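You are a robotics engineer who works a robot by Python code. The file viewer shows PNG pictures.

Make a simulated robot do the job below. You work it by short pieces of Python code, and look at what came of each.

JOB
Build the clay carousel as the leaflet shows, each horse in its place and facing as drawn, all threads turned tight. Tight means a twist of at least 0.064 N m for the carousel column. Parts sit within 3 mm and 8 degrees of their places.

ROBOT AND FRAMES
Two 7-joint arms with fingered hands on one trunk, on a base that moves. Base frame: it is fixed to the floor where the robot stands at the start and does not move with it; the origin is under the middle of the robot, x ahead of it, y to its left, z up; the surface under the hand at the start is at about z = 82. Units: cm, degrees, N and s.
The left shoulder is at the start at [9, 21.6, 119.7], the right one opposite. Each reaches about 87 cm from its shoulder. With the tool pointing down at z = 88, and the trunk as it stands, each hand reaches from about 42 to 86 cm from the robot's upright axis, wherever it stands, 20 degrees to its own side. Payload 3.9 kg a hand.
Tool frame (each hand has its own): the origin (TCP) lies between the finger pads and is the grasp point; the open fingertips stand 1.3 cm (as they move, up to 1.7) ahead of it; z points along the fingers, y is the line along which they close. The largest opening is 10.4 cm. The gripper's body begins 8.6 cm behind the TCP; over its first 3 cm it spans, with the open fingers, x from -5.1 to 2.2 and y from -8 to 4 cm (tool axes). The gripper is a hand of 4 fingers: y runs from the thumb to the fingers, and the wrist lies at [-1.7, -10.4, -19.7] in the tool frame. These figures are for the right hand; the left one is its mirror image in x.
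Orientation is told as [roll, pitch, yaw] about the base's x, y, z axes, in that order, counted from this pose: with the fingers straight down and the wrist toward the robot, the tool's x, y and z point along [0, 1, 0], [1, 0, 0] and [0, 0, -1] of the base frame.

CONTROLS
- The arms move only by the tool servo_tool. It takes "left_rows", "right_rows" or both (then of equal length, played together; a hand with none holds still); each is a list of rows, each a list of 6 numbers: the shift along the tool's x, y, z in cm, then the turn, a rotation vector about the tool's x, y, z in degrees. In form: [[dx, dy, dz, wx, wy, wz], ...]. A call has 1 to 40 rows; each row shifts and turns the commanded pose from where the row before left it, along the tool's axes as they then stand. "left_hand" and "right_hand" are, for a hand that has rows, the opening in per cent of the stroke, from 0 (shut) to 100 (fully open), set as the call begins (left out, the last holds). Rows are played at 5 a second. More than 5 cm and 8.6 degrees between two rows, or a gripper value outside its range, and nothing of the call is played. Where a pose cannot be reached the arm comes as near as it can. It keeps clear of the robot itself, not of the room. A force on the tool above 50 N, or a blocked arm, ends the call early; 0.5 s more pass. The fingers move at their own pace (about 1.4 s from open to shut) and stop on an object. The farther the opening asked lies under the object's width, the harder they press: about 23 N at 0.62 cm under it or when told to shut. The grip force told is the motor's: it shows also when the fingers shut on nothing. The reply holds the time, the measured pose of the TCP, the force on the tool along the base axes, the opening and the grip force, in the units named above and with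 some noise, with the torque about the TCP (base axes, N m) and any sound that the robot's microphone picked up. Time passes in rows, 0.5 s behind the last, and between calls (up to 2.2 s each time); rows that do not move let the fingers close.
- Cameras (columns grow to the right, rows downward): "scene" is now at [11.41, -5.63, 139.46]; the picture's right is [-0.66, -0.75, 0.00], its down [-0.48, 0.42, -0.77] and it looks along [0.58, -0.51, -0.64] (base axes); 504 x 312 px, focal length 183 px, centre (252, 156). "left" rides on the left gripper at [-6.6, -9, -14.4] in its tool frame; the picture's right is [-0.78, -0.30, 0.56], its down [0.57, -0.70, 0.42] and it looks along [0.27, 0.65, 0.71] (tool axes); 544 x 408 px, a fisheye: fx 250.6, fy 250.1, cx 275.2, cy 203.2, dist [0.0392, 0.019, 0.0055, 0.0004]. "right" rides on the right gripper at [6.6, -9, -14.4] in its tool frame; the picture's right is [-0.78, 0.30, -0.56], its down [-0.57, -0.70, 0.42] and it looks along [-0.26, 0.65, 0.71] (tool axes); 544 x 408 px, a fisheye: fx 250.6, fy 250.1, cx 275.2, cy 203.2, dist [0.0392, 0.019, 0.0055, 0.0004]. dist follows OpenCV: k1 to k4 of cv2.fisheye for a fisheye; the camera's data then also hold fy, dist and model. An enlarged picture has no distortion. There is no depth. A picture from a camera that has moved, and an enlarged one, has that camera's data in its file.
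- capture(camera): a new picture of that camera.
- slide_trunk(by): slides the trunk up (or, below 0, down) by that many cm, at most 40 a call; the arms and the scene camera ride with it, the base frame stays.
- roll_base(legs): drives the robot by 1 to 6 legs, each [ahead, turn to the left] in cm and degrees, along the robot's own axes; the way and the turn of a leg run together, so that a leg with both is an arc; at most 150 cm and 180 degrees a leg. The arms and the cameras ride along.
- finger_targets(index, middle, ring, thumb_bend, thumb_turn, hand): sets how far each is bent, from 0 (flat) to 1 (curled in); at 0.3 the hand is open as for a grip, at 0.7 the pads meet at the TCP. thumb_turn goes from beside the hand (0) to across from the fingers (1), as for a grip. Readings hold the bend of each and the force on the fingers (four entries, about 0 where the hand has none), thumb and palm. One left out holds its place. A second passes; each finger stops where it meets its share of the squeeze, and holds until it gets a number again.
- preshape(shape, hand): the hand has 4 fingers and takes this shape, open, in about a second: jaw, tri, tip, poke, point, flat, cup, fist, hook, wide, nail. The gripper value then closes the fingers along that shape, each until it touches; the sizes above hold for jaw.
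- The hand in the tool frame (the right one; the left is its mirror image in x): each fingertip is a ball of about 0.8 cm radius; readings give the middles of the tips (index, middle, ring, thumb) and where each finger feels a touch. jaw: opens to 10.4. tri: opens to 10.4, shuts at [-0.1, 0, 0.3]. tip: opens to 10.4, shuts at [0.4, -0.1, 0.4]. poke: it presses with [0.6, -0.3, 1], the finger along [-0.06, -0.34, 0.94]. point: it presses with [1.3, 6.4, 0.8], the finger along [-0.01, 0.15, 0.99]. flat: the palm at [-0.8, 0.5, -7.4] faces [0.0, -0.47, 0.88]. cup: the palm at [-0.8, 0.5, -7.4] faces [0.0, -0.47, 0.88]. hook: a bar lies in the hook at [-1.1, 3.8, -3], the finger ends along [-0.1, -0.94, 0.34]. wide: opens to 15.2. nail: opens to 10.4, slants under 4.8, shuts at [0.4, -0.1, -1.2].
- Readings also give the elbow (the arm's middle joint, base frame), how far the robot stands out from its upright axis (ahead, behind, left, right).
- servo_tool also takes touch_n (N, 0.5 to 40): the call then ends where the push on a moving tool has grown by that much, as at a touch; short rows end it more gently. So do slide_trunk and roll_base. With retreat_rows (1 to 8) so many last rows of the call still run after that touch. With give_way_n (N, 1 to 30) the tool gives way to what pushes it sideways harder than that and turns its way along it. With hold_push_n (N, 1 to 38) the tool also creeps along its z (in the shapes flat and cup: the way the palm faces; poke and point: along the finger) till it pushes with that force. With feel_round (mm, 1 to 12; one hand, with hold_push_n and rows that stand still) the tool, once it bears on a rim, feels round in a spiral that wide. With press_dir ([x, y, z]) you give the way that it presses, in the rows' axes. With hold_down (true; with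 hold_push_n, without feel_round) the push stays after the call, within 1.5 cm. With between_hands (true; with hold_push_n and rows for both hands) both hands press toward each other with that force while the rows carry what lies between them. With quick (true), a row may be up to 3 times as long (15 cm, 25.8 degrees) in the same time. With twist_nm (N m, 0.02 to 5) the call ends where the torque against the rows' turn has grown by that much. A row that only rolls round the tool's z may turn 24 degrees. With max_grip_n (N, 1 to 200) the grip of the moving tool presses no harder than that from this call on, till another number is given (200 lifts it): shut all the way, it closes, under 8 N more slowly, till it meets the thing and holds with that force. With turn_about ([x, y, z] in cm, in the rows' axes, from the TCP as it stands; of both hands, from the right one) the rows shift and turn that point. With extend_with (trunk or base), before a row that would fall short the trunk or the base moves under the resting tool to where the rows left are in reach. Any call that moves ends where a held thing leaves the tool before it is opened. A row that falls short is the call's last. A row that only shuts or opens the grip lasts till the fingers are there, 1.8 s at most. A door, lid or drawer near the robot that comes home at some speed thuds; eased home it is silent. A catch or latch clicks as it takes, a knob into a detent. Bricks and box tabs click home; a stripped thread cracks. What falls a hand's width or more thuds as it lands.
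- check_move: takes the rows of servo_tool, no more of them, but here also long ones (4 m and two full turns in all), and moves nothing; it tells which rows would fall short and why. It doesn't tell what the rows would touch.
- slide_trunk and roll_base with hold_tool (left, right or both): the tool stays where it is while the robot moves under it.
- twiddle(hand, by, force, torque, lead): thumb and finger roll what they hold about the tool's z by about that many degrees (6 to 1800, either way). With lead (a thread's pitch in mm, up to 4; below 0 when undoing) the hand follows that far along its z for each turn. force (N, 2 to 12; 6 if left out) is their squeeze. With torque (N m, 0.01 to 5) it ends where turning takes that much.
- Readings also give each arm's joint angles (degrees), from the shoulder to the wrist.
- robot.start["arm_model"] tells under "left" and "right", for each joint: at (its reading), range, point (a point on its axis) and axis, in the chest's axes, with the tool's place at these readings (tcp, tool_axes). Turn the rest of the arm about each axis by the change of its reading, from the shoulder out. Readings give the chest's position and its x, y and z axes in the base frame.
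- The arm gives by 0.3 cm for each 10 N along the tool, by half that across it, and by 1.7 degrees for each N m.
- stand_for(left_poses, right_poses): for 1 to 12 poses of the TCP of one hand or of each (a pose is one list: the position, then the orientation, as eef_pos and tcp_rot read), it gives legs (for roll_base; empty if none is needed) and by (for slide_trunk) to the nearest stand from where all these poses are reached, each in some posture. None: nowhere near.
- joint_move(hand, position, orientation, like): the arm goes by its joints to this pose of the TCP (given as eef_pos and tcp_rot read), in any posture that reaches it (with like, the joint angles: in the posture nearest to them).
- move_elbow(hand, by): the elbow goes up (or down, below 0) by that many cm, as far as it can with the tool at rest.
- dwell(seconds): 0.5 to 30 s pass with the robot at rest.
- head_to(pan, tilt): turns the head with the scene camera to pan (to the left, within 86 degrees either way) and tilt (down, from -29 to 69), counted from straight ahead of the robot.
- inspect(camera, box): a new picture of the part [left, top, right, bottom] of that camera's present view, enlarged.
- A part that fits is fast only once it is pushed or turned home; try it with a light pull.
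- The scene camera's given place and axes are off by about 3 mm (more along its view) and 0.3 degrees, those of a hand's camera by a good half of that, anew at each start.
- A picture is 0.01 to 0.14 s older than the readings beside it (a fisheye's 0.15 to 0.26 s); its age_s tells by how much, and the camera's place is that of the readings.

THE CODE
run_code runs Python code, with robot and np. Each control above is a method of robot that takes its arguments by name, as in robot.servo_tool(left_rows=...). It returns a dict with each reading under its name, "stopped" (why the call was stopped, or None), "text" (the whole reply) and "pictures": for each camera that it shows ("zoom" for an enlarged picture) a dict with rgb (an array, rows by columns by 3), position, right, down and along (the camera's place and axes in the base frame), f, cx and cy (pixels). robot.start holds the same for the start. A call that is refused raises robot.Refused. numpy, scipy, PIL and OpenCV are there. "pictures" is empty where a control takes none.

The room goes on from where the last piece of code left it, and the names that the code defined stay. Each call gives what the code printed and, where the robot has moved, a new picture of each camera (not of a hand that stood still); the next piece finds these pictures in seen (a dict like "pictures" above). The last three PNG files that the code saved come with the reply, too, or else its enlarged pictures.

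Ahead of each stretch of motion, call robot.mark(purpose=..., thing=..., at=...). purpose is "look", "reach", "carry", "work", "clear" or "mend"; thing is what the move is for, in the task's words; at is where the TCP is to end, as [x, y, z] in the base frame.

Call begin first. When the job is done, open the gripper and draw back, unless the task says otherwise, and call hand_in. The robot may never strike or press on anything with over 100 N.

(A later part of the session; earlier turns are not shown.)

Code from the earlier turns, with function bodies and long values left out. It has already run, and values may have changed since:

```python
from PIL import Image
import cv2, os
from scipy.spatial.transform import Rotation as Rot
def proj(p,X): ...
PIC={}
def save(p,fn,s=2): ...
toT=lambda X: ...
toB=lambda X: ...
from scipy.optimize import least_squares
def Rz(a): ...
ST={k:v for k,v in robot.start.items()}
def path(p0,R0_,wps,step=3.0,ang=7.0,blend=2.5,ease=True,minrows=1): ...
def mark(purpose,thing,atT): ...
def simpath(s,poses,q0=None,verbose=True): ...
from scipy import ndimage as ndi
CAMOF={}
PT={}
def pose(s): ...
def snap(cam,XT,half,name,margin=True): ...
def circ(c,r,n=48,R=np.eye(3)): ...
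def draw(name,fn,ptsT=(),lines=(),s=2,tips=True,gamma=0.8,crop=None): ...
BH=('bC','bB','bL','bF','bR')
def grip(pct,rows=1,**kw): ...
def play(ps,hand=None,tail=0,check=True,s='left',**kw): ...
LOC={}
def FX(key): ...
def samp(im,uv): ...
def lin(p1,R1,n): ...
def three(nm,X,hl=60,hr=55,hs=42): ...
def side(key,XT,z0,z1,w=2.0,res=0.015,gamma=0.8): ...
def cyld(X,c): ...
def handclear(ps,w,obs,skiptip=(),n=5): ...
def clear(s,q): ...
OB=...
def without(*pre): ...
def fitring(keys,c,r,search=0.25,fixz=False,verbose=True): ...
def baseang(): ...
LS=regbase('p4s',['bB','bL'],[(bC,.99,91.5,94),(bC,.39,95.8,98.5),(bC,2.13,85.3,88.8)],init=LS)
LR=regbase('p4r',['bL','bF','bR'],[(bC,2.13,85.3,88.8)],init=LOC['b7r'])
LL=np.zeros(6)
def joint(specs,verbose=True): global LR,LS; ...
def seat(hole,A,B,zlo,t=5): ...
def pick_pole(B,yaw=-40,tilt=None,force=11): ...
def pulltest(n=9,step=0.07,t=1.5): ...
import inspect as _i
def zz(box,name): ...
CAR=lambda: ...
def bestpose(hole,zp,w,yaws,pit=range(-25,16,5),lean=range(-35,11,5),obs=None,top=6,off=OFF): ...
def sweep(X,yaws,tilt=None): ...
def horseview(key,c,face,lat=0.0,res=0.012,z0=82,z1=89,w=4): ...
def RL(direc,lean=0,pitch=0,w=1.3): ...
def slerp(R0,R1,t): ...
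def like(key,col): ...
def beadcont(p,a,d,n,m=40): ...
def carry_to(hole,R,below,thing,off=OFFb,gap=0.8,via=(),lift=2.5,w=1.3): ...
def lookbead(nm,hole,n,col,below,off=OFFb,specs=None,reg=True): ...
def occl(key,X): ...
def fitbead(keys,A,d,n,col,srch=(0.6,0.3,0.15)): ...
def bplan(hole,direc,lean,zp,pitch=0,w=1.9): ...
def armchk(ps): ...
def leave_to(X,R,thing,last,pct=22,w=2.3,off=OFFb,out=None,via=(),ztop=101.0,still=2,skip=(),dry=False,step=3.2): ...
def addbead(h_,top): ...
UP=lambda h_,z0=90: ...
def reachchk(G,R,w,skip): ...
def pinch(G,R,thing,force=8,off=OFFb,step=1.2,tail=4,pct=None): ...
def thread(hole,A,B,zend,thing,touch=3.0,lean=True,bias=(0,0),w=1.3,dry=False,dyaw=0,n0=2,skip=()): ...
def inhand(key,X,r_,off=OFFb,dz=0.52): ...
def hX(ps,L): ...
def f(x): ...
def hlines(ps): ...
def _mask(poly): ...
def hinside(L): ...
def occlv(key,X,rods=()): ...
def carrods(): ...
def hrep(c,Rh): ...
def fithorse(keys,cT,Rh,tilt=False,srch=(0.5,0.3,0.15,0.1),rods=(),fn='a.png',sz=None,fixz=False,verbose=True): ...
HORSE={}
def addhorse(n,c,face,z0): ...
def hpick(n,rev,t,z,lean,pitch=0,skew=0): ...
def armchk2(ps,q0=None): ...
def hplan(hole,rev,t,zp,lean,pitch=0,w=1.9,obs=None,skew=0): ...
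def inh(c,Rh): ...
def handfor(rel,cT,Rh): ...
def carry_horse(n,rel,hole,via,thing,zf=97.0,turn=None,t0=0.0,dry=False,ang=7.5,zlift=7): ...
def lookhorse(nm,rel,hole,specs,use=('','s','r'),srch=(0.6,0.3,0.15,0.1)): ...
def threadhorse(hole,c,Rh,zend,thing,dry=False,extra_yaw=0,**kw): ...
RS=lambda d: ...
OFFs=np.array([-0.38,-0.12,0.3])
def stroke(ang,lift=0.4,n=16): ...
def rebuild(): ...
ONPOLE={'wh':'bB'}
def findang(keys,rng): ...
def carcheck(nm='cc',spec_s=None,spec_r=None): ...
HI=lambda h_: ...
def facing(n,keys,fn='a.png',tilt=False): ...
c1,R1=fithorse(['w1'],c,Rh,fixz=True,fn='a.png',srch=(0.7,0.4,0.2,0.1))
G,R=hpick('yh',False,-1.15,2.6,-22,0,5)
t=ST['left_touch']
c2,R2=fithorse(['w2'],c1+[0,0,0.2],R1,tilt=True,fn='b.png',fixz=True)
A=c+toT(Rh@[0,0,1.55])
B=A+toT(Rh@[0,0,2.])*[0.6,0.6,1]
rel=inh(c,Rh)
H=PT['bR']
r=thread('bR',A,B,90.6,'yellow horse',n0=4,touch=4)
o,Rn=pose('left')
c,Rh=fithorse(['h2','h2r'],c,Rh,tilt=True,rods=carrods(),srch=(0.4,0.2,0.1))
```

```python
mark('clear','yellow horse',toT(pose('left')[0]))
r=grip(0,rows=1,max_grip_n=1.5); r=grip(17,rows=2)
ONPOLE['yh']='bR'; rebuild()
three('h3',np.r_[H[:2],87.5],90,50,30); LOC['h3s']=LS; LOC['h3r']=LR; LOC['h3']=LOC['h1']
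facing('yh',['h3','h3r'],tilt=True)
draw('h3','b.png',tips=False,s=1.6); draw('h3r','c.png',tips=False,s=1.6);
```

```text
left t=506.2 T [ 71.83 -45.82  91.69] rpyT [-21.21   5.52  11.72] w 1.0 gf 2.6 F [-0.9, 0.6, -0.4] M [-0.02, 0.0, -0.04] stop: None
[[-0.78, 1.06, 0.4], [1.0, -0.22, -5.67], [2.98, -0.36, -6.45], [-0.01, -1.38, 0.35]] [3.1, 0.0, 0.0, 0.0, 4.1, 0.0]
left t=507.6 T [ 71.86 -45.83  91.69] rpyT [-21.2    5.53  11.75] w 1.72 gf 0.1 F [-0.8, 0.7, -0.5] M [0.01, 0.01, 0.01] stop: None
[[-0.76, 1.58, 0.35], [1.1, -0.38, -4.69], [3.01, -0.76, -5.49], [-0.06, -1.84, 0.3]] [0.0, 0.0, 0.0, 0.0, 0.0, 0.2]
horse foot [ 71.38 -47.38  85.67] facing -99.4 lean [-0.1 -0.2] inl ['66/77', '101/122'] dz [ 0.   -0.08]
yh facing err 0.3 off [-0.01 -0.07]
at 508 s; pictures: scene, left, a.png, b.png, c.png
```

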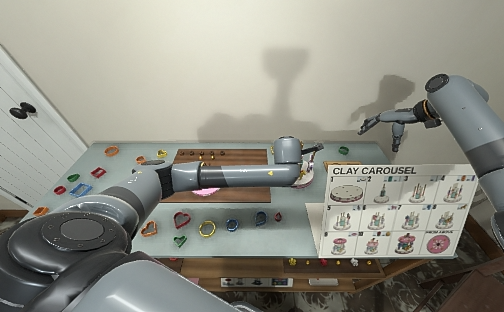

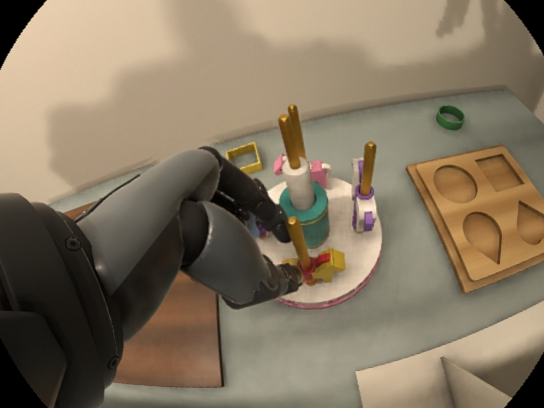

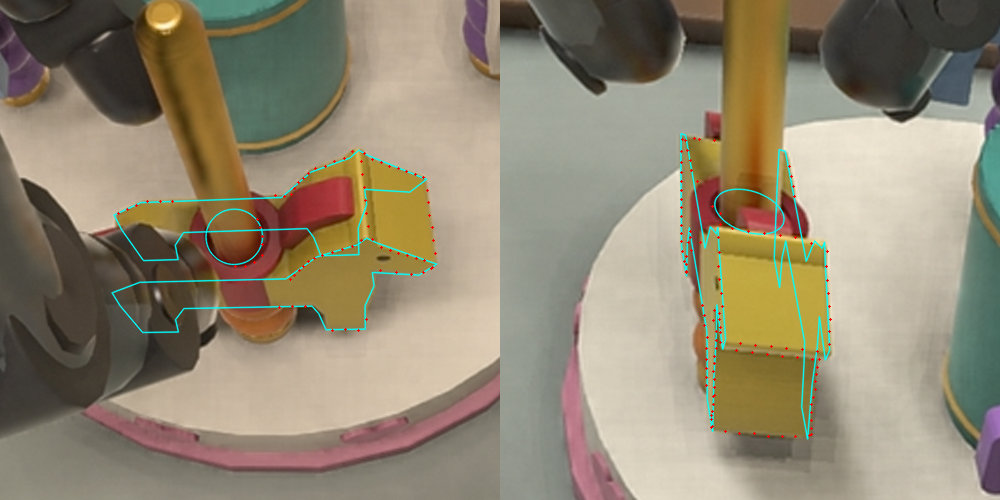

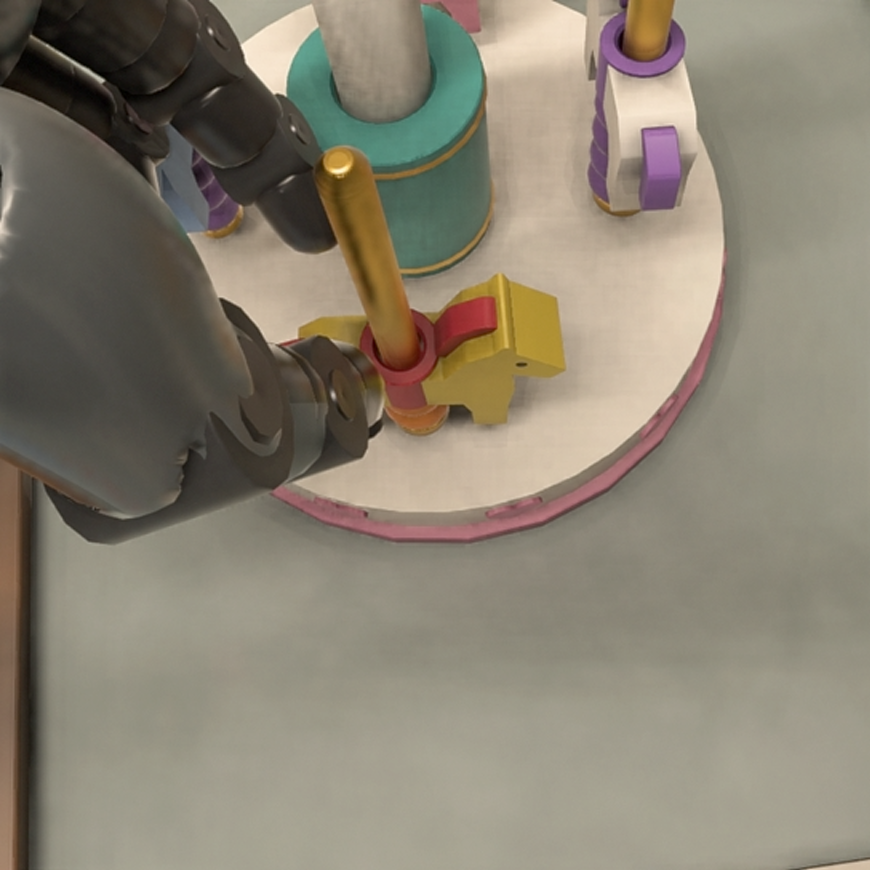

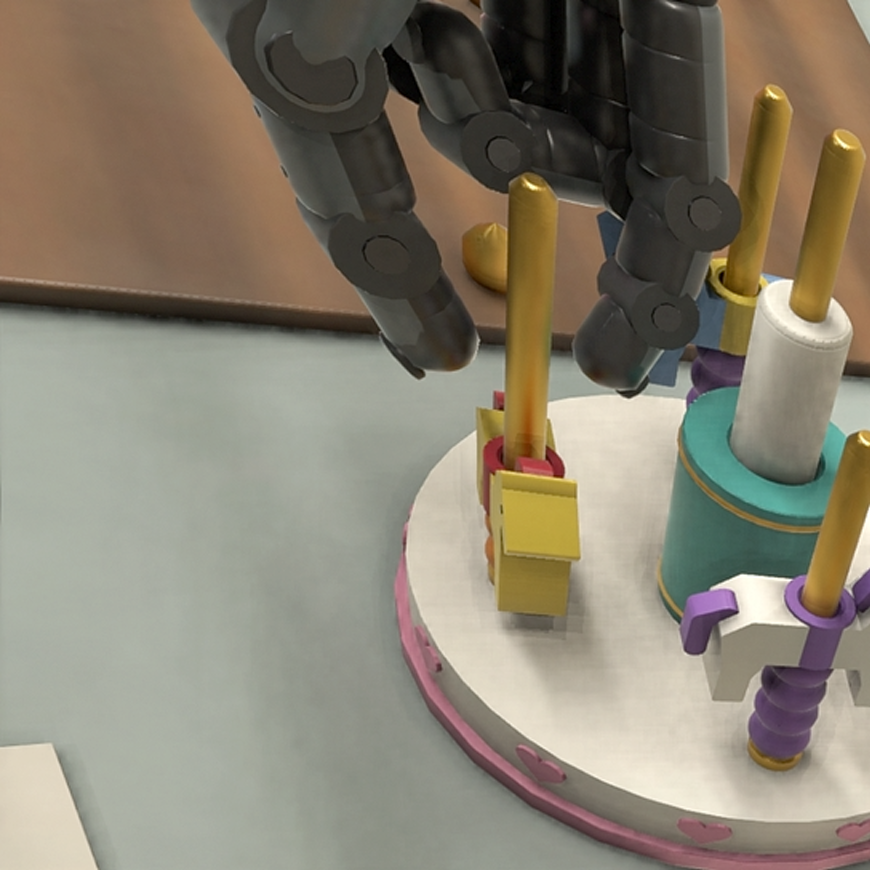

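```python
P=PT['roofc']; R=RL(-95,0,0,2.3)
r=leave_to([P[0],P[1],89.6],R,'roof','yellow horse',pct=33,w=3.4,out=(0,0.05),via=[(71,-34,100.5)],ztop=99.5,still=0,dry=True)
o,Rn=pose('left')
ps=[(o+[0,0,z],Rn) for z in (0.5,1.4,2.6)]; mark('clear','yellow horse',toT(ps[-1][0])); print(handclear(ps,1.8,OB,n=3))
r=play(ps)
r=leave_to([P[0],P[1],89.6],R,'roof','yellow horse',pct=33,w=3.4,out=(0,0.05),via=[(71,-34,100.5)],ztop=99.5,still=0)
carcheck('cc',[HI('bF'),HI('bR'),HI('bB'),'pin'],[HI('bR'),UP('bL',91),HI('bB'),'pin'])
for n in ('wh','ph','bh','yh'): facing(n,['ccs','ccr'],fn=None,tilt=True)
three('ro',P-[0,0,2.5],125,35,26); LOC['ror']=LR
draw('ro','a.png',[P]+[PT[h] for h in('h1','h2','h3','h4')],s=1.8); draw('ros','b.png',[P]+[PT[h] for h in('h1','h2','h3','h4')],s=2.4);
```

```text
21 {'PbF': (0.91, 'inde'), 'shaft': (0.93, 'inde'), 'PbR': (1.04, 'thumT'), 'bh4': (1.52, 'inde')}
ikerr 0.02 {'fore': 2.7, 'wr': 4.2, 'hand': 6.3, 'cam': 5.5, 'fing': 10.5, 'parts': 13.1, 'wall': 21.8, 'elbowdeg': 99.0} q [ 12.  95. -32. 106. 127. -45. -63.]
{'PbR': (0.38, 'thumT'), 'bh4': (0.85, 'mid'), 'shaft': (1.16, 'inde')}
left t=508.6 T [ 71.98 -45.59  94.24] rpyT [-21.07   5.46  11.69] w 1.72 gf 0.1 F [0.9, 0.2, 0.1] M [0.0, 0.01, -0.01] stop: None
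20 {'PbR': (1.04, 'thumT'), 'shaft': (1.3, 'indeT'), 'PbF': (1.47, 'inde'), 'pin': (1.69, 'inde')}
ikerr 0.02 {'fore': 2.8, 'wr': 4.3, 'hand': 7.0, 'cam': 5.9, 'fing': 10.7, 'parts': 15.2, 'wall': 21.8, 'elbowdeg': 99.0} q [ 14.  96. -35. 105. 128. -45. -64.]
left t=513.0 T [ 71.76 -10.39  89.66] rpyT [ -0.83  -2.17 -83.14] w 3.38 gf 0.0 F [0.5, 0.7, -0.7] M [-0.02, -0.02, -0.01] stop: None
  ccs [ 0.   -0.01  0.02 -0.   -0.01  0.  ] px [] rods 15 mad 0.009
  ccr [-0.48 -0.01 -0.14  0.06  0.59 -0.1 ] px [] rods 17 mad 0.004
base [ 76.53 -48.15] angle -99.70
horse foot [ 75.69 -53.31  87.55] facing -10.7 lean [-1.  -0.1] inl ['59/86', '114/147'] dz [-0.01  0.1 ]
wh facing err -1.0 off [ 0.04 -0.04]
horse foot [ 81.6  -49.09  85.51] facing 82.5 lean [ 0.2 -0.1] inl ['54/77', '88/115'] dz [ 0.01 -0.07]
ph facing err 2.2 off [-0.05 -0.07]
horse foot [ 77.38 -42.93  87.74] facing 170.2 lean [ 0.1 -1.8] inl ['54/98', '63/100'] dz [ 0.02 -0.14]
bh facing err -0.1 off [-0.02  0.09]
horse foot [ 71.41 -47.25  85.56] facing -99.2 lean [-0.1 -0.2] inl ['100/149', '101/123'] dz [ 0.02 -0.14]
yh facing err 0.5 off [0.   0.02]
at 513 s; pictures: scene, left, c.png, a.png, b.png
```

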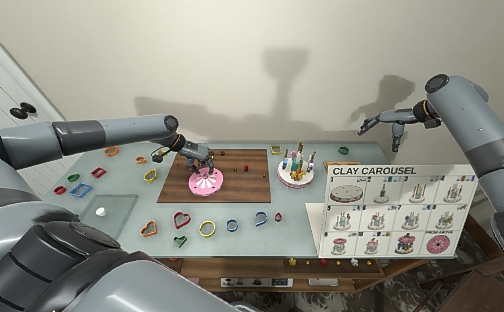

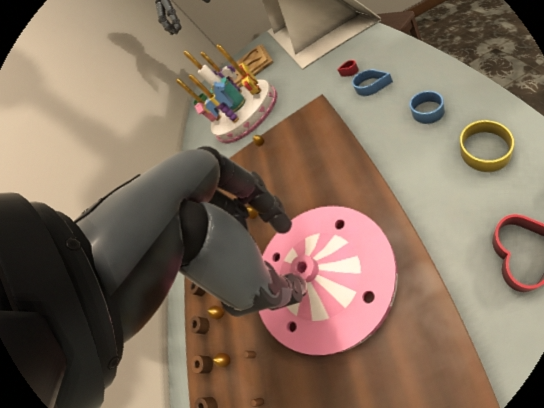

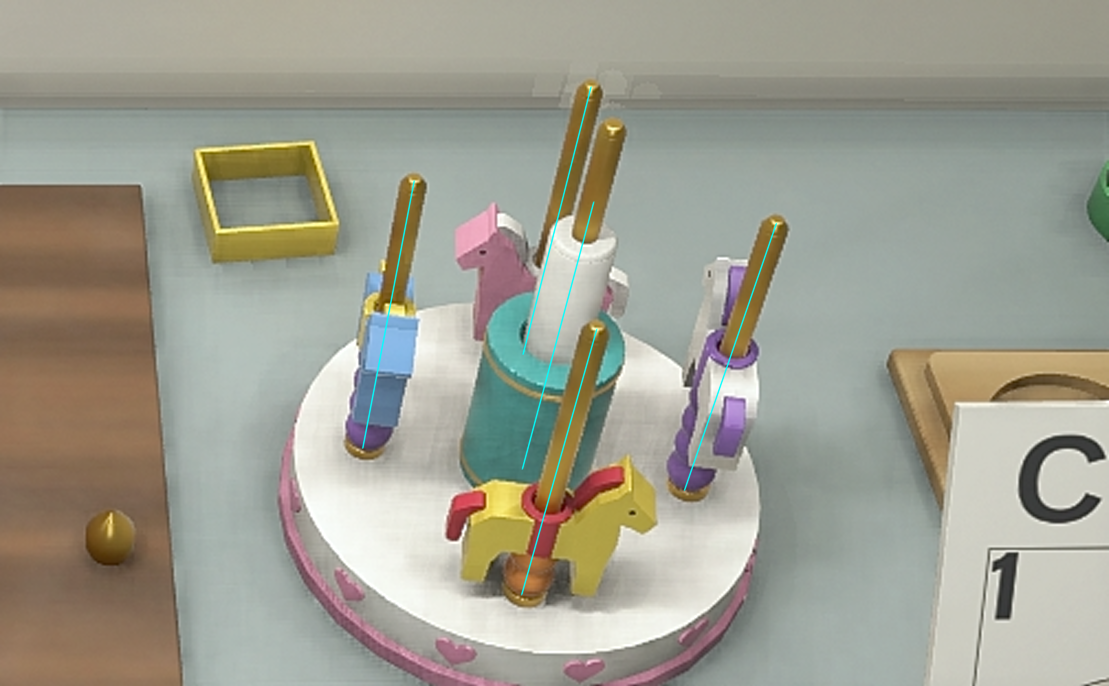

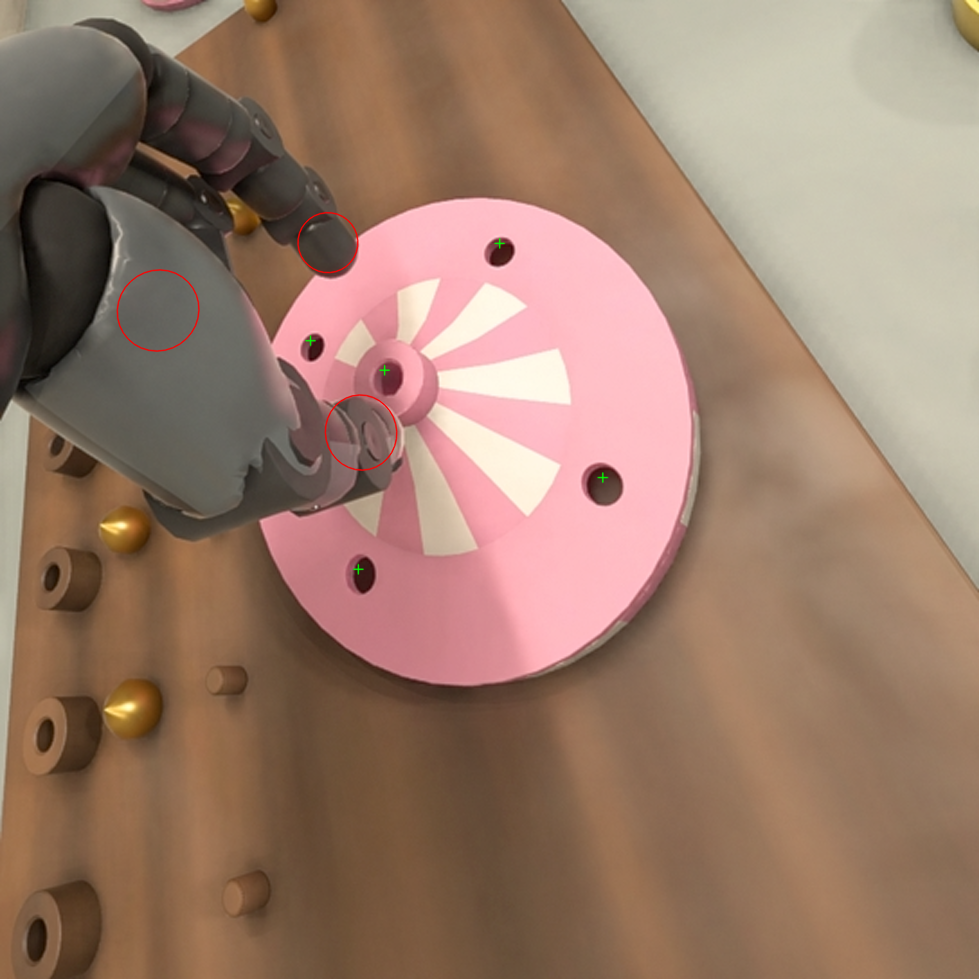

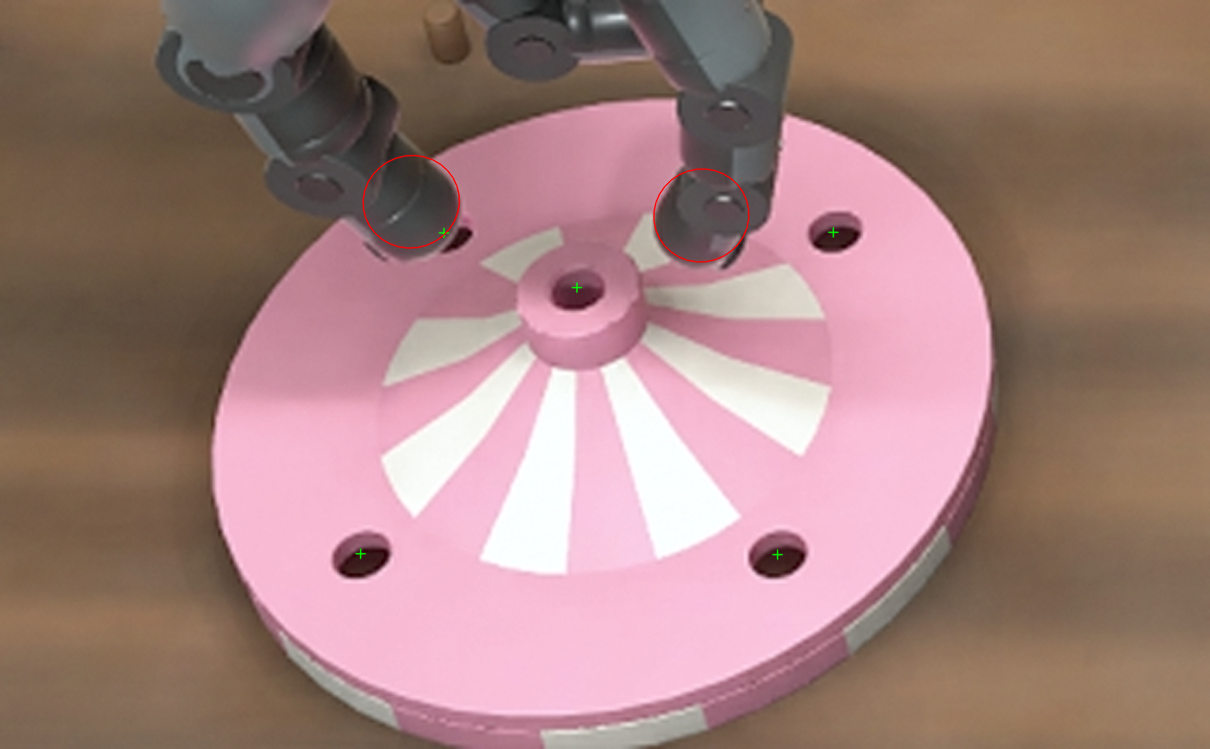

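```python
snap('right',P-[0,0,1],14,'ror2'); LOC['ror2']=LR
save(np.hstack([side('ror2',P,82,89,w=4.5),side('ros',P,82,89,w=4.5)]),'a.png',1.25)
snap('left',P,45,'rok')
for k in ('ros','rok'): fitring([k],P+[0,0.1*(k=='rok'),0],0.47,0.2,fixz=True)
for h in ('h1','h2','h3','h4'):
    for k in ('ros','ro'): fitring([k],PT[h]+[0,0.15*(k=='ro'),0],0.49,0.2,fixz=True)
```

```text
ring ['ros'] [ 71.53 -10.27  86.79] r 0.46 inliers 63/72
ring ['rok'] [71.56 -9.99 86.79] r 0.46 inliers 56/69
ring ['ros'] [67.86 -6.62 83.93] r 0.50 inliers 65/72
ring ['ro'] [67.97 -6.45 83.93] r 0.49 inliers 64/71
ring ['ros'] [75.1  -6.63 83.89] r 0.40 inliers 30/58
ring ['ro'] [75.17 -6.4  83.89] r 0.48 inliers 63/69
ring ['ros'] [ 75.26 -13.93  83.88] r 0.50 inliers 69/72
ring ['ro'] [ 75.23 -13.62  83.88] r 0.48 inliers 59/72
ring ['ros'] [ 67.91 -13.94  83.9 ] r 0.50 inliers 70/72
ring ['ro'] [ 68.03 -13.66  83.9 ] r 0.49 inliers 66/72
at 513 s; pictures: a.png
```

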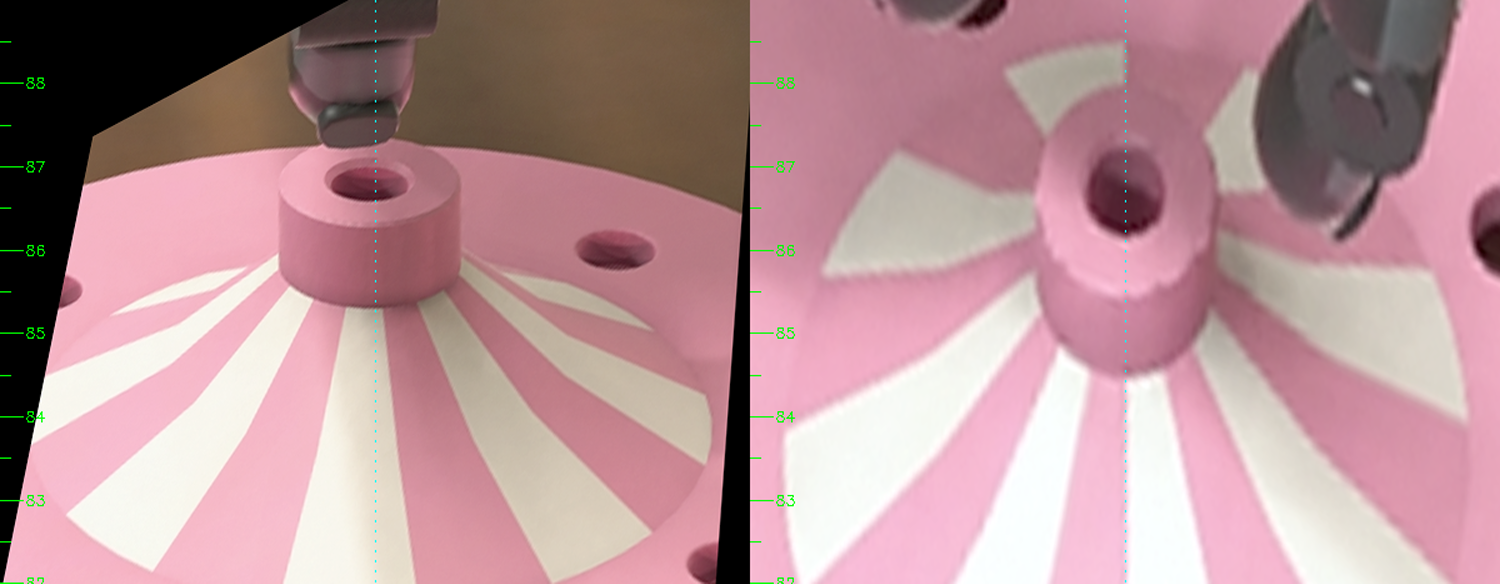

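```python
G=np.array([71.58,-10.0,86.4])
r=pinch(G,R,'roof',force=15,off=OFFs); t=ST['left_touch']; assert t[0] and t[3] and ST['left_grip_width']>1.4
RH=np.array([Rz(a)@[5.2,0,0] for a in (0,90,180,270)]); RK=2.89
def roofedges(k,c,Rr,se):
    p=FX(k); im=ndi.gaussian_filter(np.array(p['rgb'],float),(0.8,0.8,0)); Hh,W=im.shape[:2]; ds=np.arange(-se,se+1e-6,0.01); L=[]
    for h,r_,n in [(h,.495,20) for h in RH]+[(np.array([0,0,RK]),.47,20),(np.zeros(3),7.2,72)]:
        for t in np.arange(n)*2*np.pi/n: d=np.array([np.cos(t),np.sin(t),0]); L.append((h+d*r_,np.array([-d[1],d[0],0]),d))
    X=c+np.array([l[0] for l in L])@Rr.T; oc=occlv(k,X); cam=(p['position']-c)@Rr; out=[]
    for (Pl,T,d),x,o_ in zip(L,X,oc):
        s=Pl+(cam-Pl)/np.linalg.norm(cam-Pl)*np.arange(0.3,9,0.2)[:,None]; rr=np.hypot(s[:,0],s[:,1])
        if o_ or (Pl[2]==0 and (s[:,2]<np.interp(rr,[0,1.1,1.11,2.5,4.0],[RK,RK,1.95,0.85,-1])+0.1).any()): continue
        uv=proj(p,x+ds[:,None]*(Rr@d))
        if uv.min()<1 or uv[:,0].max()>W-1 or uv[:,1].max()>Hh-1: continue
        g=np.linalg.norm(np.gradient(samp(im,uv),axis=0),axis=1)*np.exp(-0.5*(ds/se)**2); j=g.argmax()
        if 0<j<len(ds)-1 and g[j]>0.8: q=x+ds[j]*(Rr@d); m=np.cross(Rr@T,q-p['position']); out.append((Pl,p['position'],m/np.linalg.norm(m),uv[j]))
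    return out
def fitroof(keys,cT,Rr,srch=(0.45,0.25,0.12,0.08),fn='a.png'):
    if np.isscalar(Rr): Rr=Rz(Rr-25.0)
    c=toB(cT); nk=len(keys); dz=np.zeros(nk); sz=np.array([{'left':0.02,'scene':0.07,'right':0.2}[CAMOF[k]] for k in keys])
    for se in srch:
        E=[(ki,)+e for ki,k in enumerate(keys) for e in roofedges(k,c+[0,0,dz[ki]],Rr,se)]
        K,Pl,O,M=[np.array([e[i] for e in E]) for i in range(4)]; c0,R0=c.copy(),Rr.copy()
        def f(x):
            X=c0+x[:3]+Pl@(Rot.from_rotvec(x[3:6]).as_matrix()@R0).T+np.outer(x[6:][K],[0,0,1]); d_=((X-O)*M).sum(1)/(0.015+se*0.12)
            return np.r_[np.sign(d_)*np.sqrt(np.log1p(d_**2))*0.6,x[:3]/0.6,x[3:6]/0.1,x[6:]/sz]
        s=least_squares(f,np.r_[np.zeros(6),dz]); c=c0+s.x[:3]; Rr=Rot.from_rotvec(s.x[3:6]).as_matrix()@R0; dz=s.x[6:]
    res=np.sqrt(np.expm1((s.fun[:len(E)]/0.6)**2))*(0.015+se*0.12); fa,ln=hrep(c,Rr)
    print('roof',toT(c),'angle %.2f'%fa,'lean',ln.round(2),'inl',['%d/%d'%((res[K==i]<0.03).sum(),(K==i).sum()) for i in range(nk)],'dz',dz.round(2))
    if fn:
        ims=[]
        for ki,k in enumerate(keys):
            up=np.array([0,0,dz[ki]]); sc=620/PIC[k]['rgb'].shape[0]
            ln_=[toT(c+up+circ(h,r_)@Rr.T) for h,r_ in [(h,.495) for h in RH]+[(np.array([0,0,RK]),.47),(np.zeros(3),7.2)]]
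            im=draw(k,None,[PT[h]+[0,0,12.07] for h in BH[1:]]+[PT['bC']+[0,0,15.02]],ln_,s=sc,tips=False)
            for e in E:
                if e[0]==ki: cv2.circle(im,tuple(int(round(t*sc)) for t in e[4]),1,(255,0,0),-1)
            ims.append(im[:620])
        save(np.hstack(ims),fn,1.0)
    return toT(c),Rr
snap('left',G-[0,0,2.5],125,'ro'); snap('scene',G-[0,0,2.5],28,'ros')
fitroof(['ros'],[71.57,-10.25,83.95],45.3,fn='b.png')
c2,R2=fitroof(['ro'],[71.6,-10.0,84],45.3); rel=inh(c2,R2); print(rel[0])
```

```text
left t=514.5 T [ 71.89 -10.07  86.87] rpyT [ -0.23  -1.7  -83.26] w 3.38 gf 0.0 F [0.0, -0.5, -0.3] M [0.04, 0.0, 0.02] stop: None
pinch err [-0.08 -0.    0.16]
left t=516.0 T [ 71.88 -10.1   86.72] rpyT [ -0.24  -1.69 -83.14] w 1.74 gf 7.1 F [0.0, -0.2, 0.1] M [-0.03, 0.02, 0.0] stop: None
[[-0.8, 1.52, 0.35], [1.14, -0.46, -5.0], [2.98, -0.64, -5.78], [0.08, -1.63, 0.08]] [8.7, 0.0, 0.0, 0.0, 8.6, 0.1] [[-0.65, 1.11, 0.44], None, None, [-0.23, -0.96, 0.28]]
roof [72.79 -9.57 82.36] angle 45.71 lean [0.27 0.41] inl ['103/131'] dz [-0.]
roof [ 71.84 -10.44  83.38] angle 46.02 lean [-0.28  0.11] inl ['104/143'] dz [-0.]
[-0.07  0.24  3.35]
at 516 s; pictures: scene, left, b.png, a.png
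```

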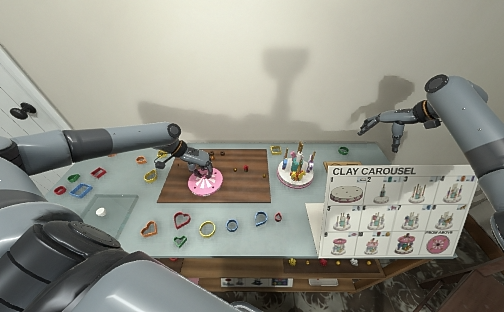

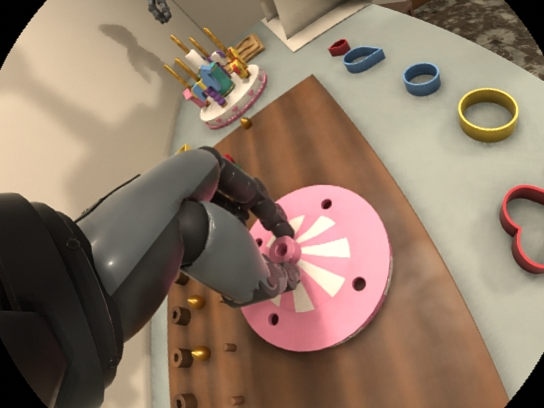

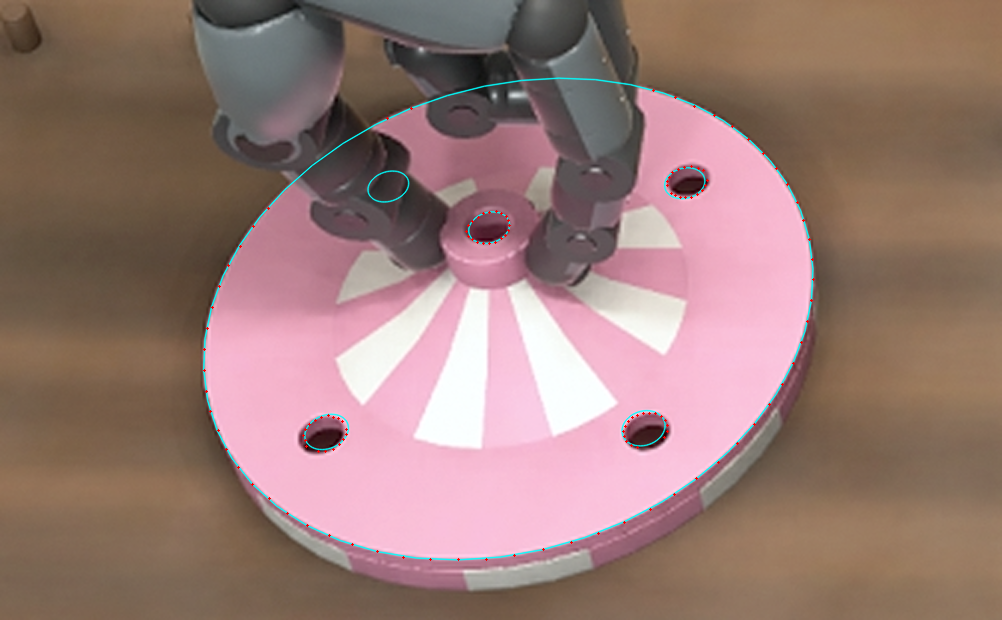

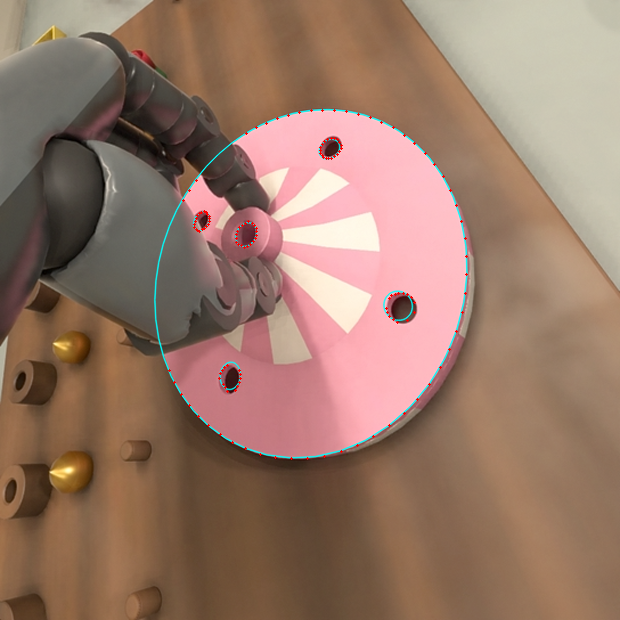

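```python
fitring(['ros'],np.array([71.57,-10.25,83.95]),7.05,0.3,fixz=True); fitring(['ro'],np.array([71.6,-10.0,83.95]),7.05,0.3,fixz=True)
exec(_i.getsource(roofedges).replace("(np.zeros(3),7.2,72)","(np.zeros(3),RR,72)")); exec(_i.getsource(fitroof).replace("(np.zeros(3),7.2)","(np.zeros(3),RR)"))
RR=7.0
fitroof(['ros'],[71.57,-10.25,83.95],45.3,fn='b.png',srch=(0.25,0.12,0.08))
c2,R2=fitroof(['ro'],[71.6,-10.0,84],45.3,srch=(0.25,0.12,0.08)); rel=inh(c2,R2); print(rel[0])
```

```text
ring ['ros'] [ 71.59 -10.06  83.95] r 7.00 inliers 58/69
ring ['ro'] [ 71.59 -10.13  83.95] r 6.95 inliers 52/67
roof [ 71.62 -10.05  83.9 ] angle 45.71 lean [0.07 0.19] inl ['134/138'] dz [-0.]
roof [ 71.64 -10.19  83.81] angle 45.91 lean [-0.17  0.07] inl ['149/154'] dz [-0.]
[-0.24 -0.02  2.91]
at 516 s; pictures: b.png, a.png
```

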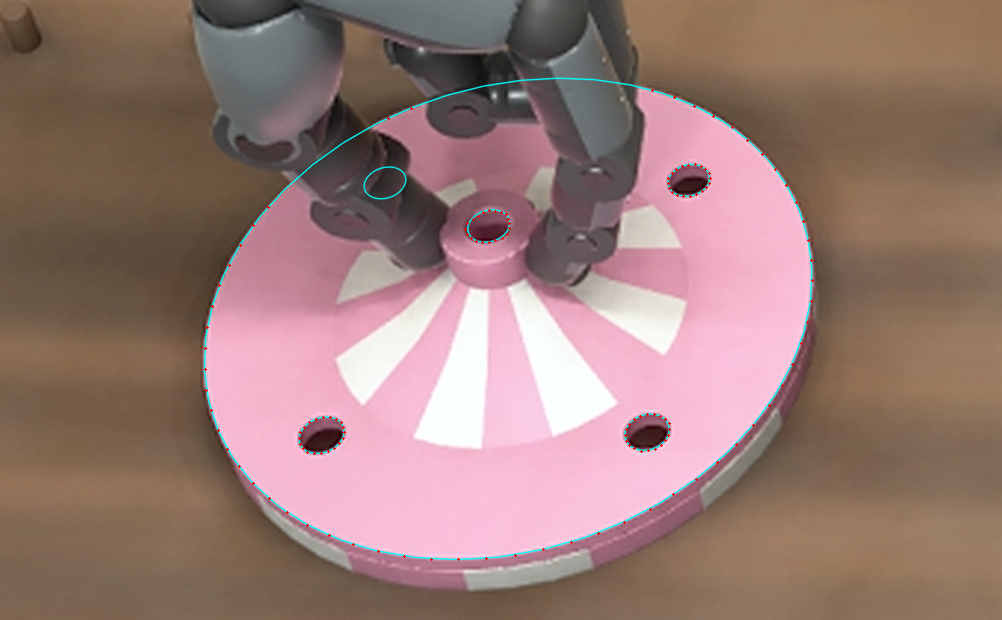

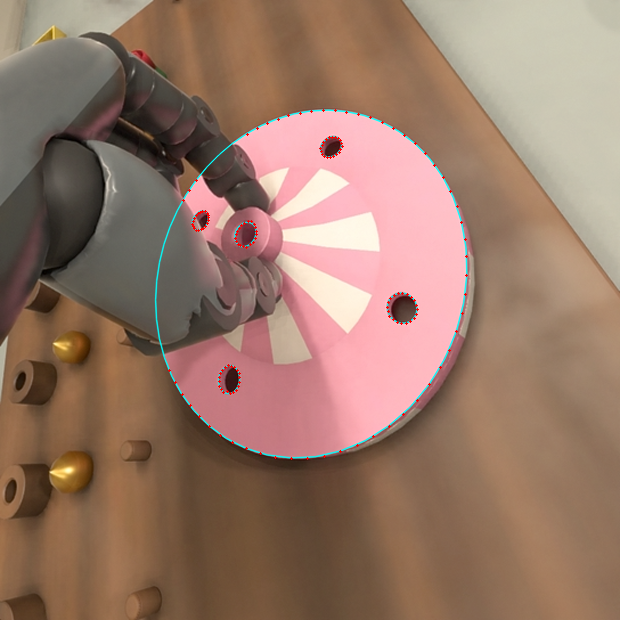

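```python
o,Rn=pose('left'); C0=PT['bC']; mark('carry','roof',toT(handfor(rel,np.r_[C0[:2],101.2],80.3)[0]))
r=play([(o+[0,0,z],Rn) for z in (0.25,0.7,1.3)],tail=2); print(ST['left_finger forces'],ST['left_mean force']); assert not r['stopped']
o,Rn=pose('left'); snap('left',toT(o+Rn@rel[0]),125,'ro')
c2,R2=fitroof(['ro'],toT(o+Rn@rel[0]),Rn@rel[1],srch=(0.4,0.25,0.12,0.08)); rel2=inh(c2,R2); print(rel2[0])
assert np.linalg.norm(rel2[0]-rel[0])<0.35; rel=rel2
for k in ('roof','roofcone','roofknob'): OB.pop(k)
a0=hrep(c2,R2)[0]; a1=baseang()+180
wps=[handfor(rel,X,a) for X,a in ((c2+[0,0,7],a0+3),([73.5,-24,100.5],a0+15),([75.5,-38,102.6],a0+27),(np.r_[C0[:2],102.6],a1),(np.r_[C0[:2],101.2],a1))]
ps=path(o,Rn,wps,step=2.3,blend=4)
rim=np.vstack([circ(np.array([0,0,-1.4]),r_,36) for r_ in (7.05,5,3,1)]); W=np.vstack([toT(p+(rel[0]+rim@rel[1].T)@Rr.T) for p,Rr in ps[1:]])
print(len(ps),sorted([(round(float(cyld(W,c_).min()),1),k) for k,c_ in OB.items()])[:4]); simpath('left',ps)
```

```text
left t=517.4 T [ 71.89 -10.18  88.21] rpyT [ -0.3   -1.76 -83.23] w 1.6 gf 14.7 F [0.3, 0.3, -1.0] M [0.0, 0.0, -0.03] stop: None
[11.8, 0.0, 0.0, 0.0, 11.8, 0.1] [0.07, 0.33, -1.25]
roof [ 71.64 -10.23  85.28] angle 46.45 lean [ 0.45 -1.14] inl ['150/154'] dz [0.]
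[-0.24 -0.06  2.93]
24 [(0.7, 'pin'), (3.3, 'PbB'), (3.3, 'PbF'), (3.3, 'PbL')]
ikerr 0.01 {'fore': 9.7, 'wr': 11.2, 'hand': 14.8, 'cam': 9.8, 'fing': 14.5, 'parts': 19.3, 'wall': 22.0, 'elbowdeg': 99.0} q [ 61.  48. -55. 100.  53. -64.  38.]
at 517 s; pictures: scene, left, a.png
```

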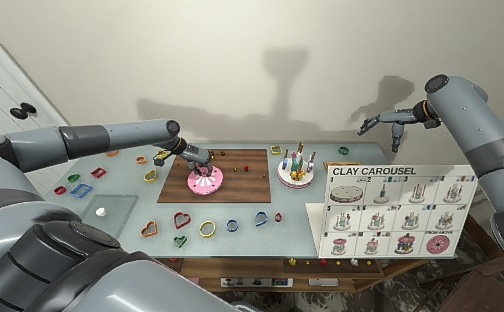

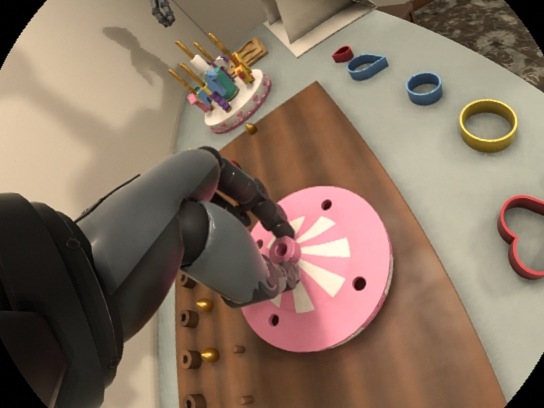

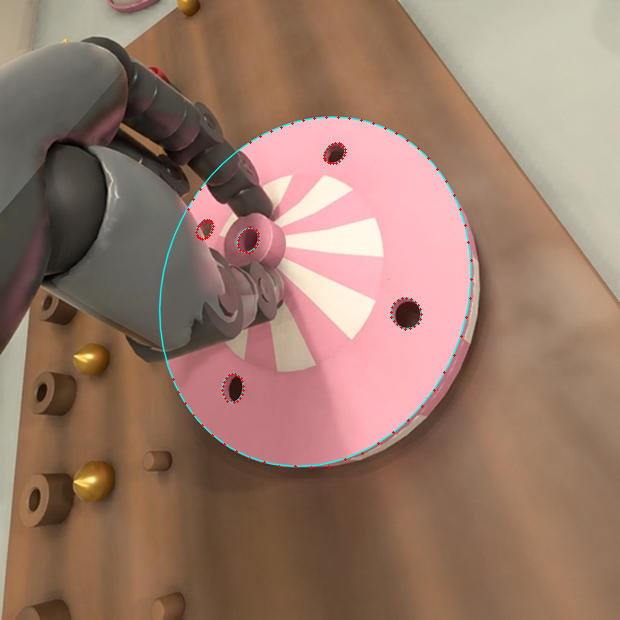

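```python
r=play(ps,tail=2); assert not r['stopped']; print(ST['left_finger forces'])
def lookroof(nm,specs,use=('','s','r')):
    global rel
    C0=PT['bC']; snap('scene',C0+[0,0,10],46,nm+'s'); snap('right',C0+[0,0,10],80,nm+'r'); snap('left',C0+[0,0,11],135,nm)
    joint({nm+k:([],v) for k,v in specs.items()}); rebuild()
    if nm not in LOC: LOC[nm]=LL
    o,Rn=pose('left'); c,Rr=fitroof([nm+k for k in use],toT(o+Rn@rel[0]),Rn@rel[1])
    print('off',(c-PT['bC']).round(2),'angle err %.2f'%((hrep(c,Rr)[0]-baseang()+45)%90-45))
    return c,Rr
c,Rr=lookroof('f1',{'s':[('bR',90,95),HI('bB'),HI('bF')],'r':[HI('bR'),('bL',91,95),HI('bB'),'shaft']})
```

```text
left t=523.0 T [ 76.74 -47.96 103.66] rpyT [  0.33  -2.97 -49.35] w 1.74 gf 15.0 F [0.4, -0.2, -1.3] M [0.03, 0.05, -0.03] stop: None
[13.5, 0.0, 0.0, 0.1, 13.7, 0.0]
  f1s [-0.   -0.01  0.03 -0.   -0.01 -0.02] px [] rods 15 mad 0.004
  f1r [-0.51  0.01 -0.18 -0.    0.56 -0.02] px [] rods 16 mad 0.007
base [ 76.49 -48.11] angle -99.74
roof [ 76.44 -48.12 100.93] angle 84.18 lean [-0.11  0.5 ] inl ['83/134', '135/139', '119/143'] dz [-0.01  0.08 -0.16]
off [-0.05 -0.   16.6 ] angle err 3.92
at 523 s; pictures: scene, left
```

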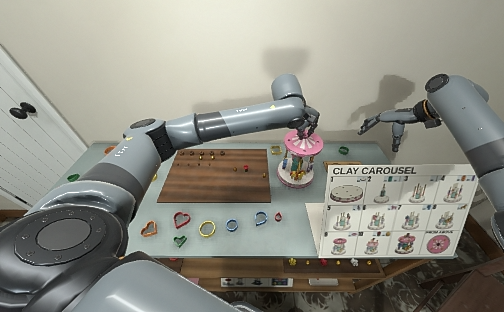

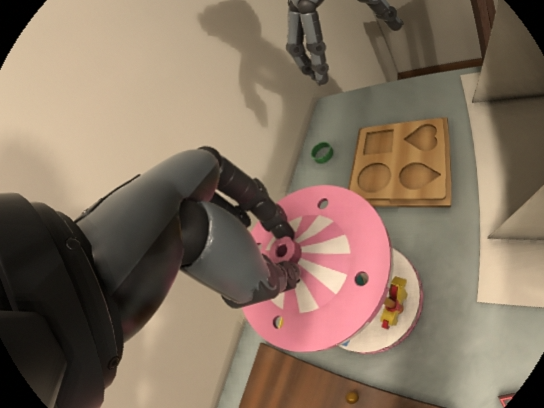

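View a.png

```text
The path a.png is not an absolute path, it should start with `/`. Maybe you meant /a.png?
```

```python
im=Image.open('a.png'); print(im.size); im.resize((im.size[0]*4//5,im.size[1]*4//5)).save('b.png')
c,Rr=fitroof(['f1','f1s','f1r'],c,Rr,srch=(0.2,0.1,0.08),fn=None)
fitroof(['f1'],c,Rr,srch=(0.2,0.1,0.08),fn='c.png');
```

```text
(2242, 620)
roof [ 76.48 -48.13 100.88] angle 84.19 lean [0.03 0.59] inl ['90/143', '138/139', '97/130'] dz [-0.01  0.09 -0.07]
roof [ 76.59 -48.18 100.74] angle 84.16 lean [-0.16  0.83] inl ['143/143'] dz [-0.]
at 523 s; pictures: b.png, c.png
```

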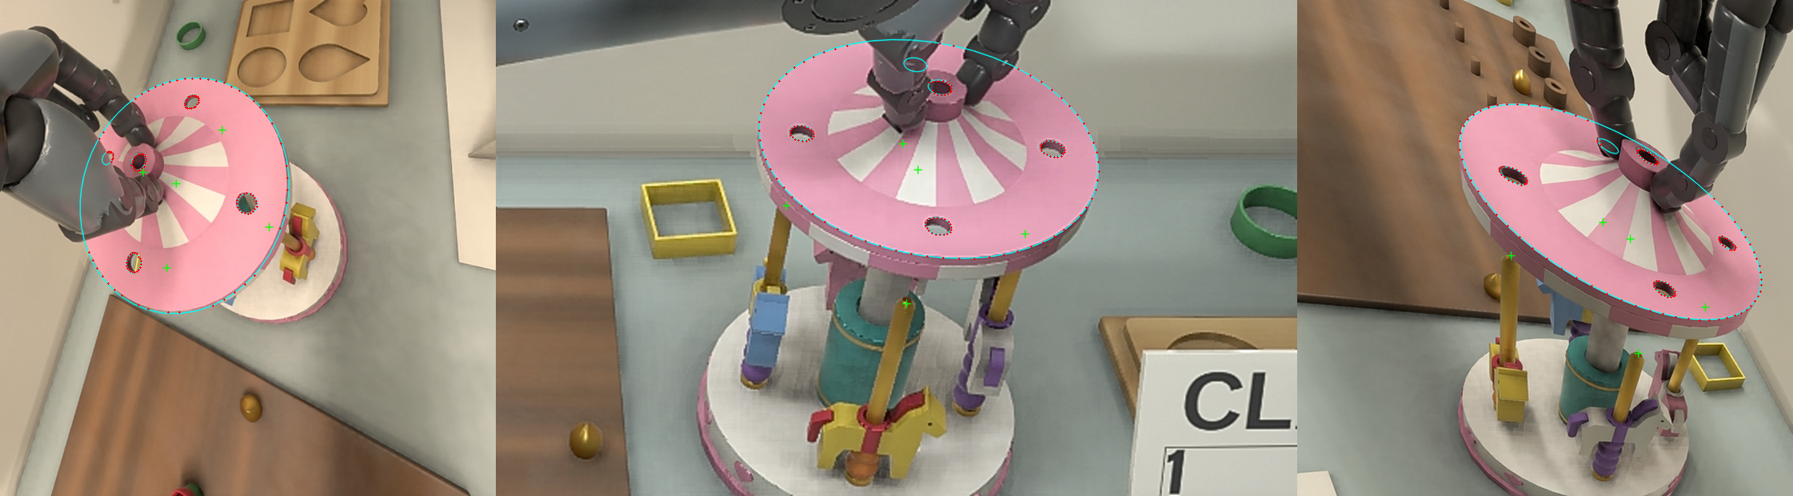

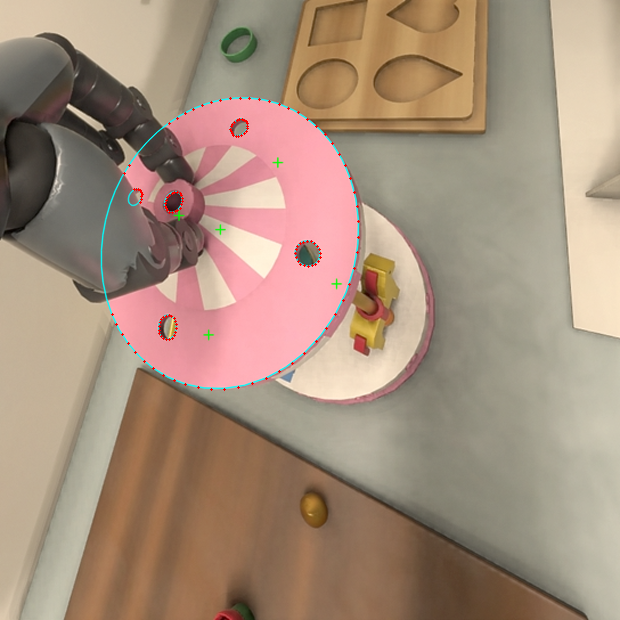

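```python
rel=inh(c,Rr); C0=PT['bC']; a1=baseang()+180
p1,R1=handfor(rel,np.r_[C0[:2],100.4],a1-0.5); mark('carry','roof',toT(p1)-[0,0,5])
ps=lin(p1,R1,3)+[(p1-[0,0,z],R1) for z in (0.25,0.55,0.9,1.3,1.8,2.3,2.7,2.95)]
r=play(ps,touch_n=3,tail=1); print(ST['left_finger forces'])
c,Rr=lookroof('f2',{'s':[('bR',89.5,93.5),('bB',91.5,93.5)],'r':[('bR',91,94),('bL',89.5,92.5),('bB',91.5,93.5)]})
im=Image.open('a.png'); im.resize((im.size[0]*4//5,im.size[1]*4//5)).save('b.png')
draw('f2','c.png',[PT[h]+[0,0,12.07] for h in BH[1:]],tips=False,s=2);
```

```text
left t=525.6 T [ 76.75 -48.   100.35] rpyT [  0.7   -2.47 -53.52] w 1.74 gf 14.9 F [1.0, -0.9, 0.2] M [-0.03, 0.01, -0.01] stop: None
[14.9, 0.0, 0.0, 0.0, 13.6, 0.1]
  f2s [ 0.01 -0.01  0.02 -0.   -0.   -0.02] px [] rods 8 mad 0.017
  f2r [-0.58 -0.05 -0.19 -0.03  0.57  0.11] px [] rods 11 mad 0.021
base [ 76.43 -48.2 ] angle -100.48
roof [ 76.41 -48.05  97.7 ] angle 79.87 lean [-1.18 -0.41] inl ['71/132', '138/151', '138/142'] dz [ 0.   -0.02 -0.15]
off [-0.02  0.15 13.37] angle err 0.35
at 526 s; pictures: scene, left, b.png, c.png
```

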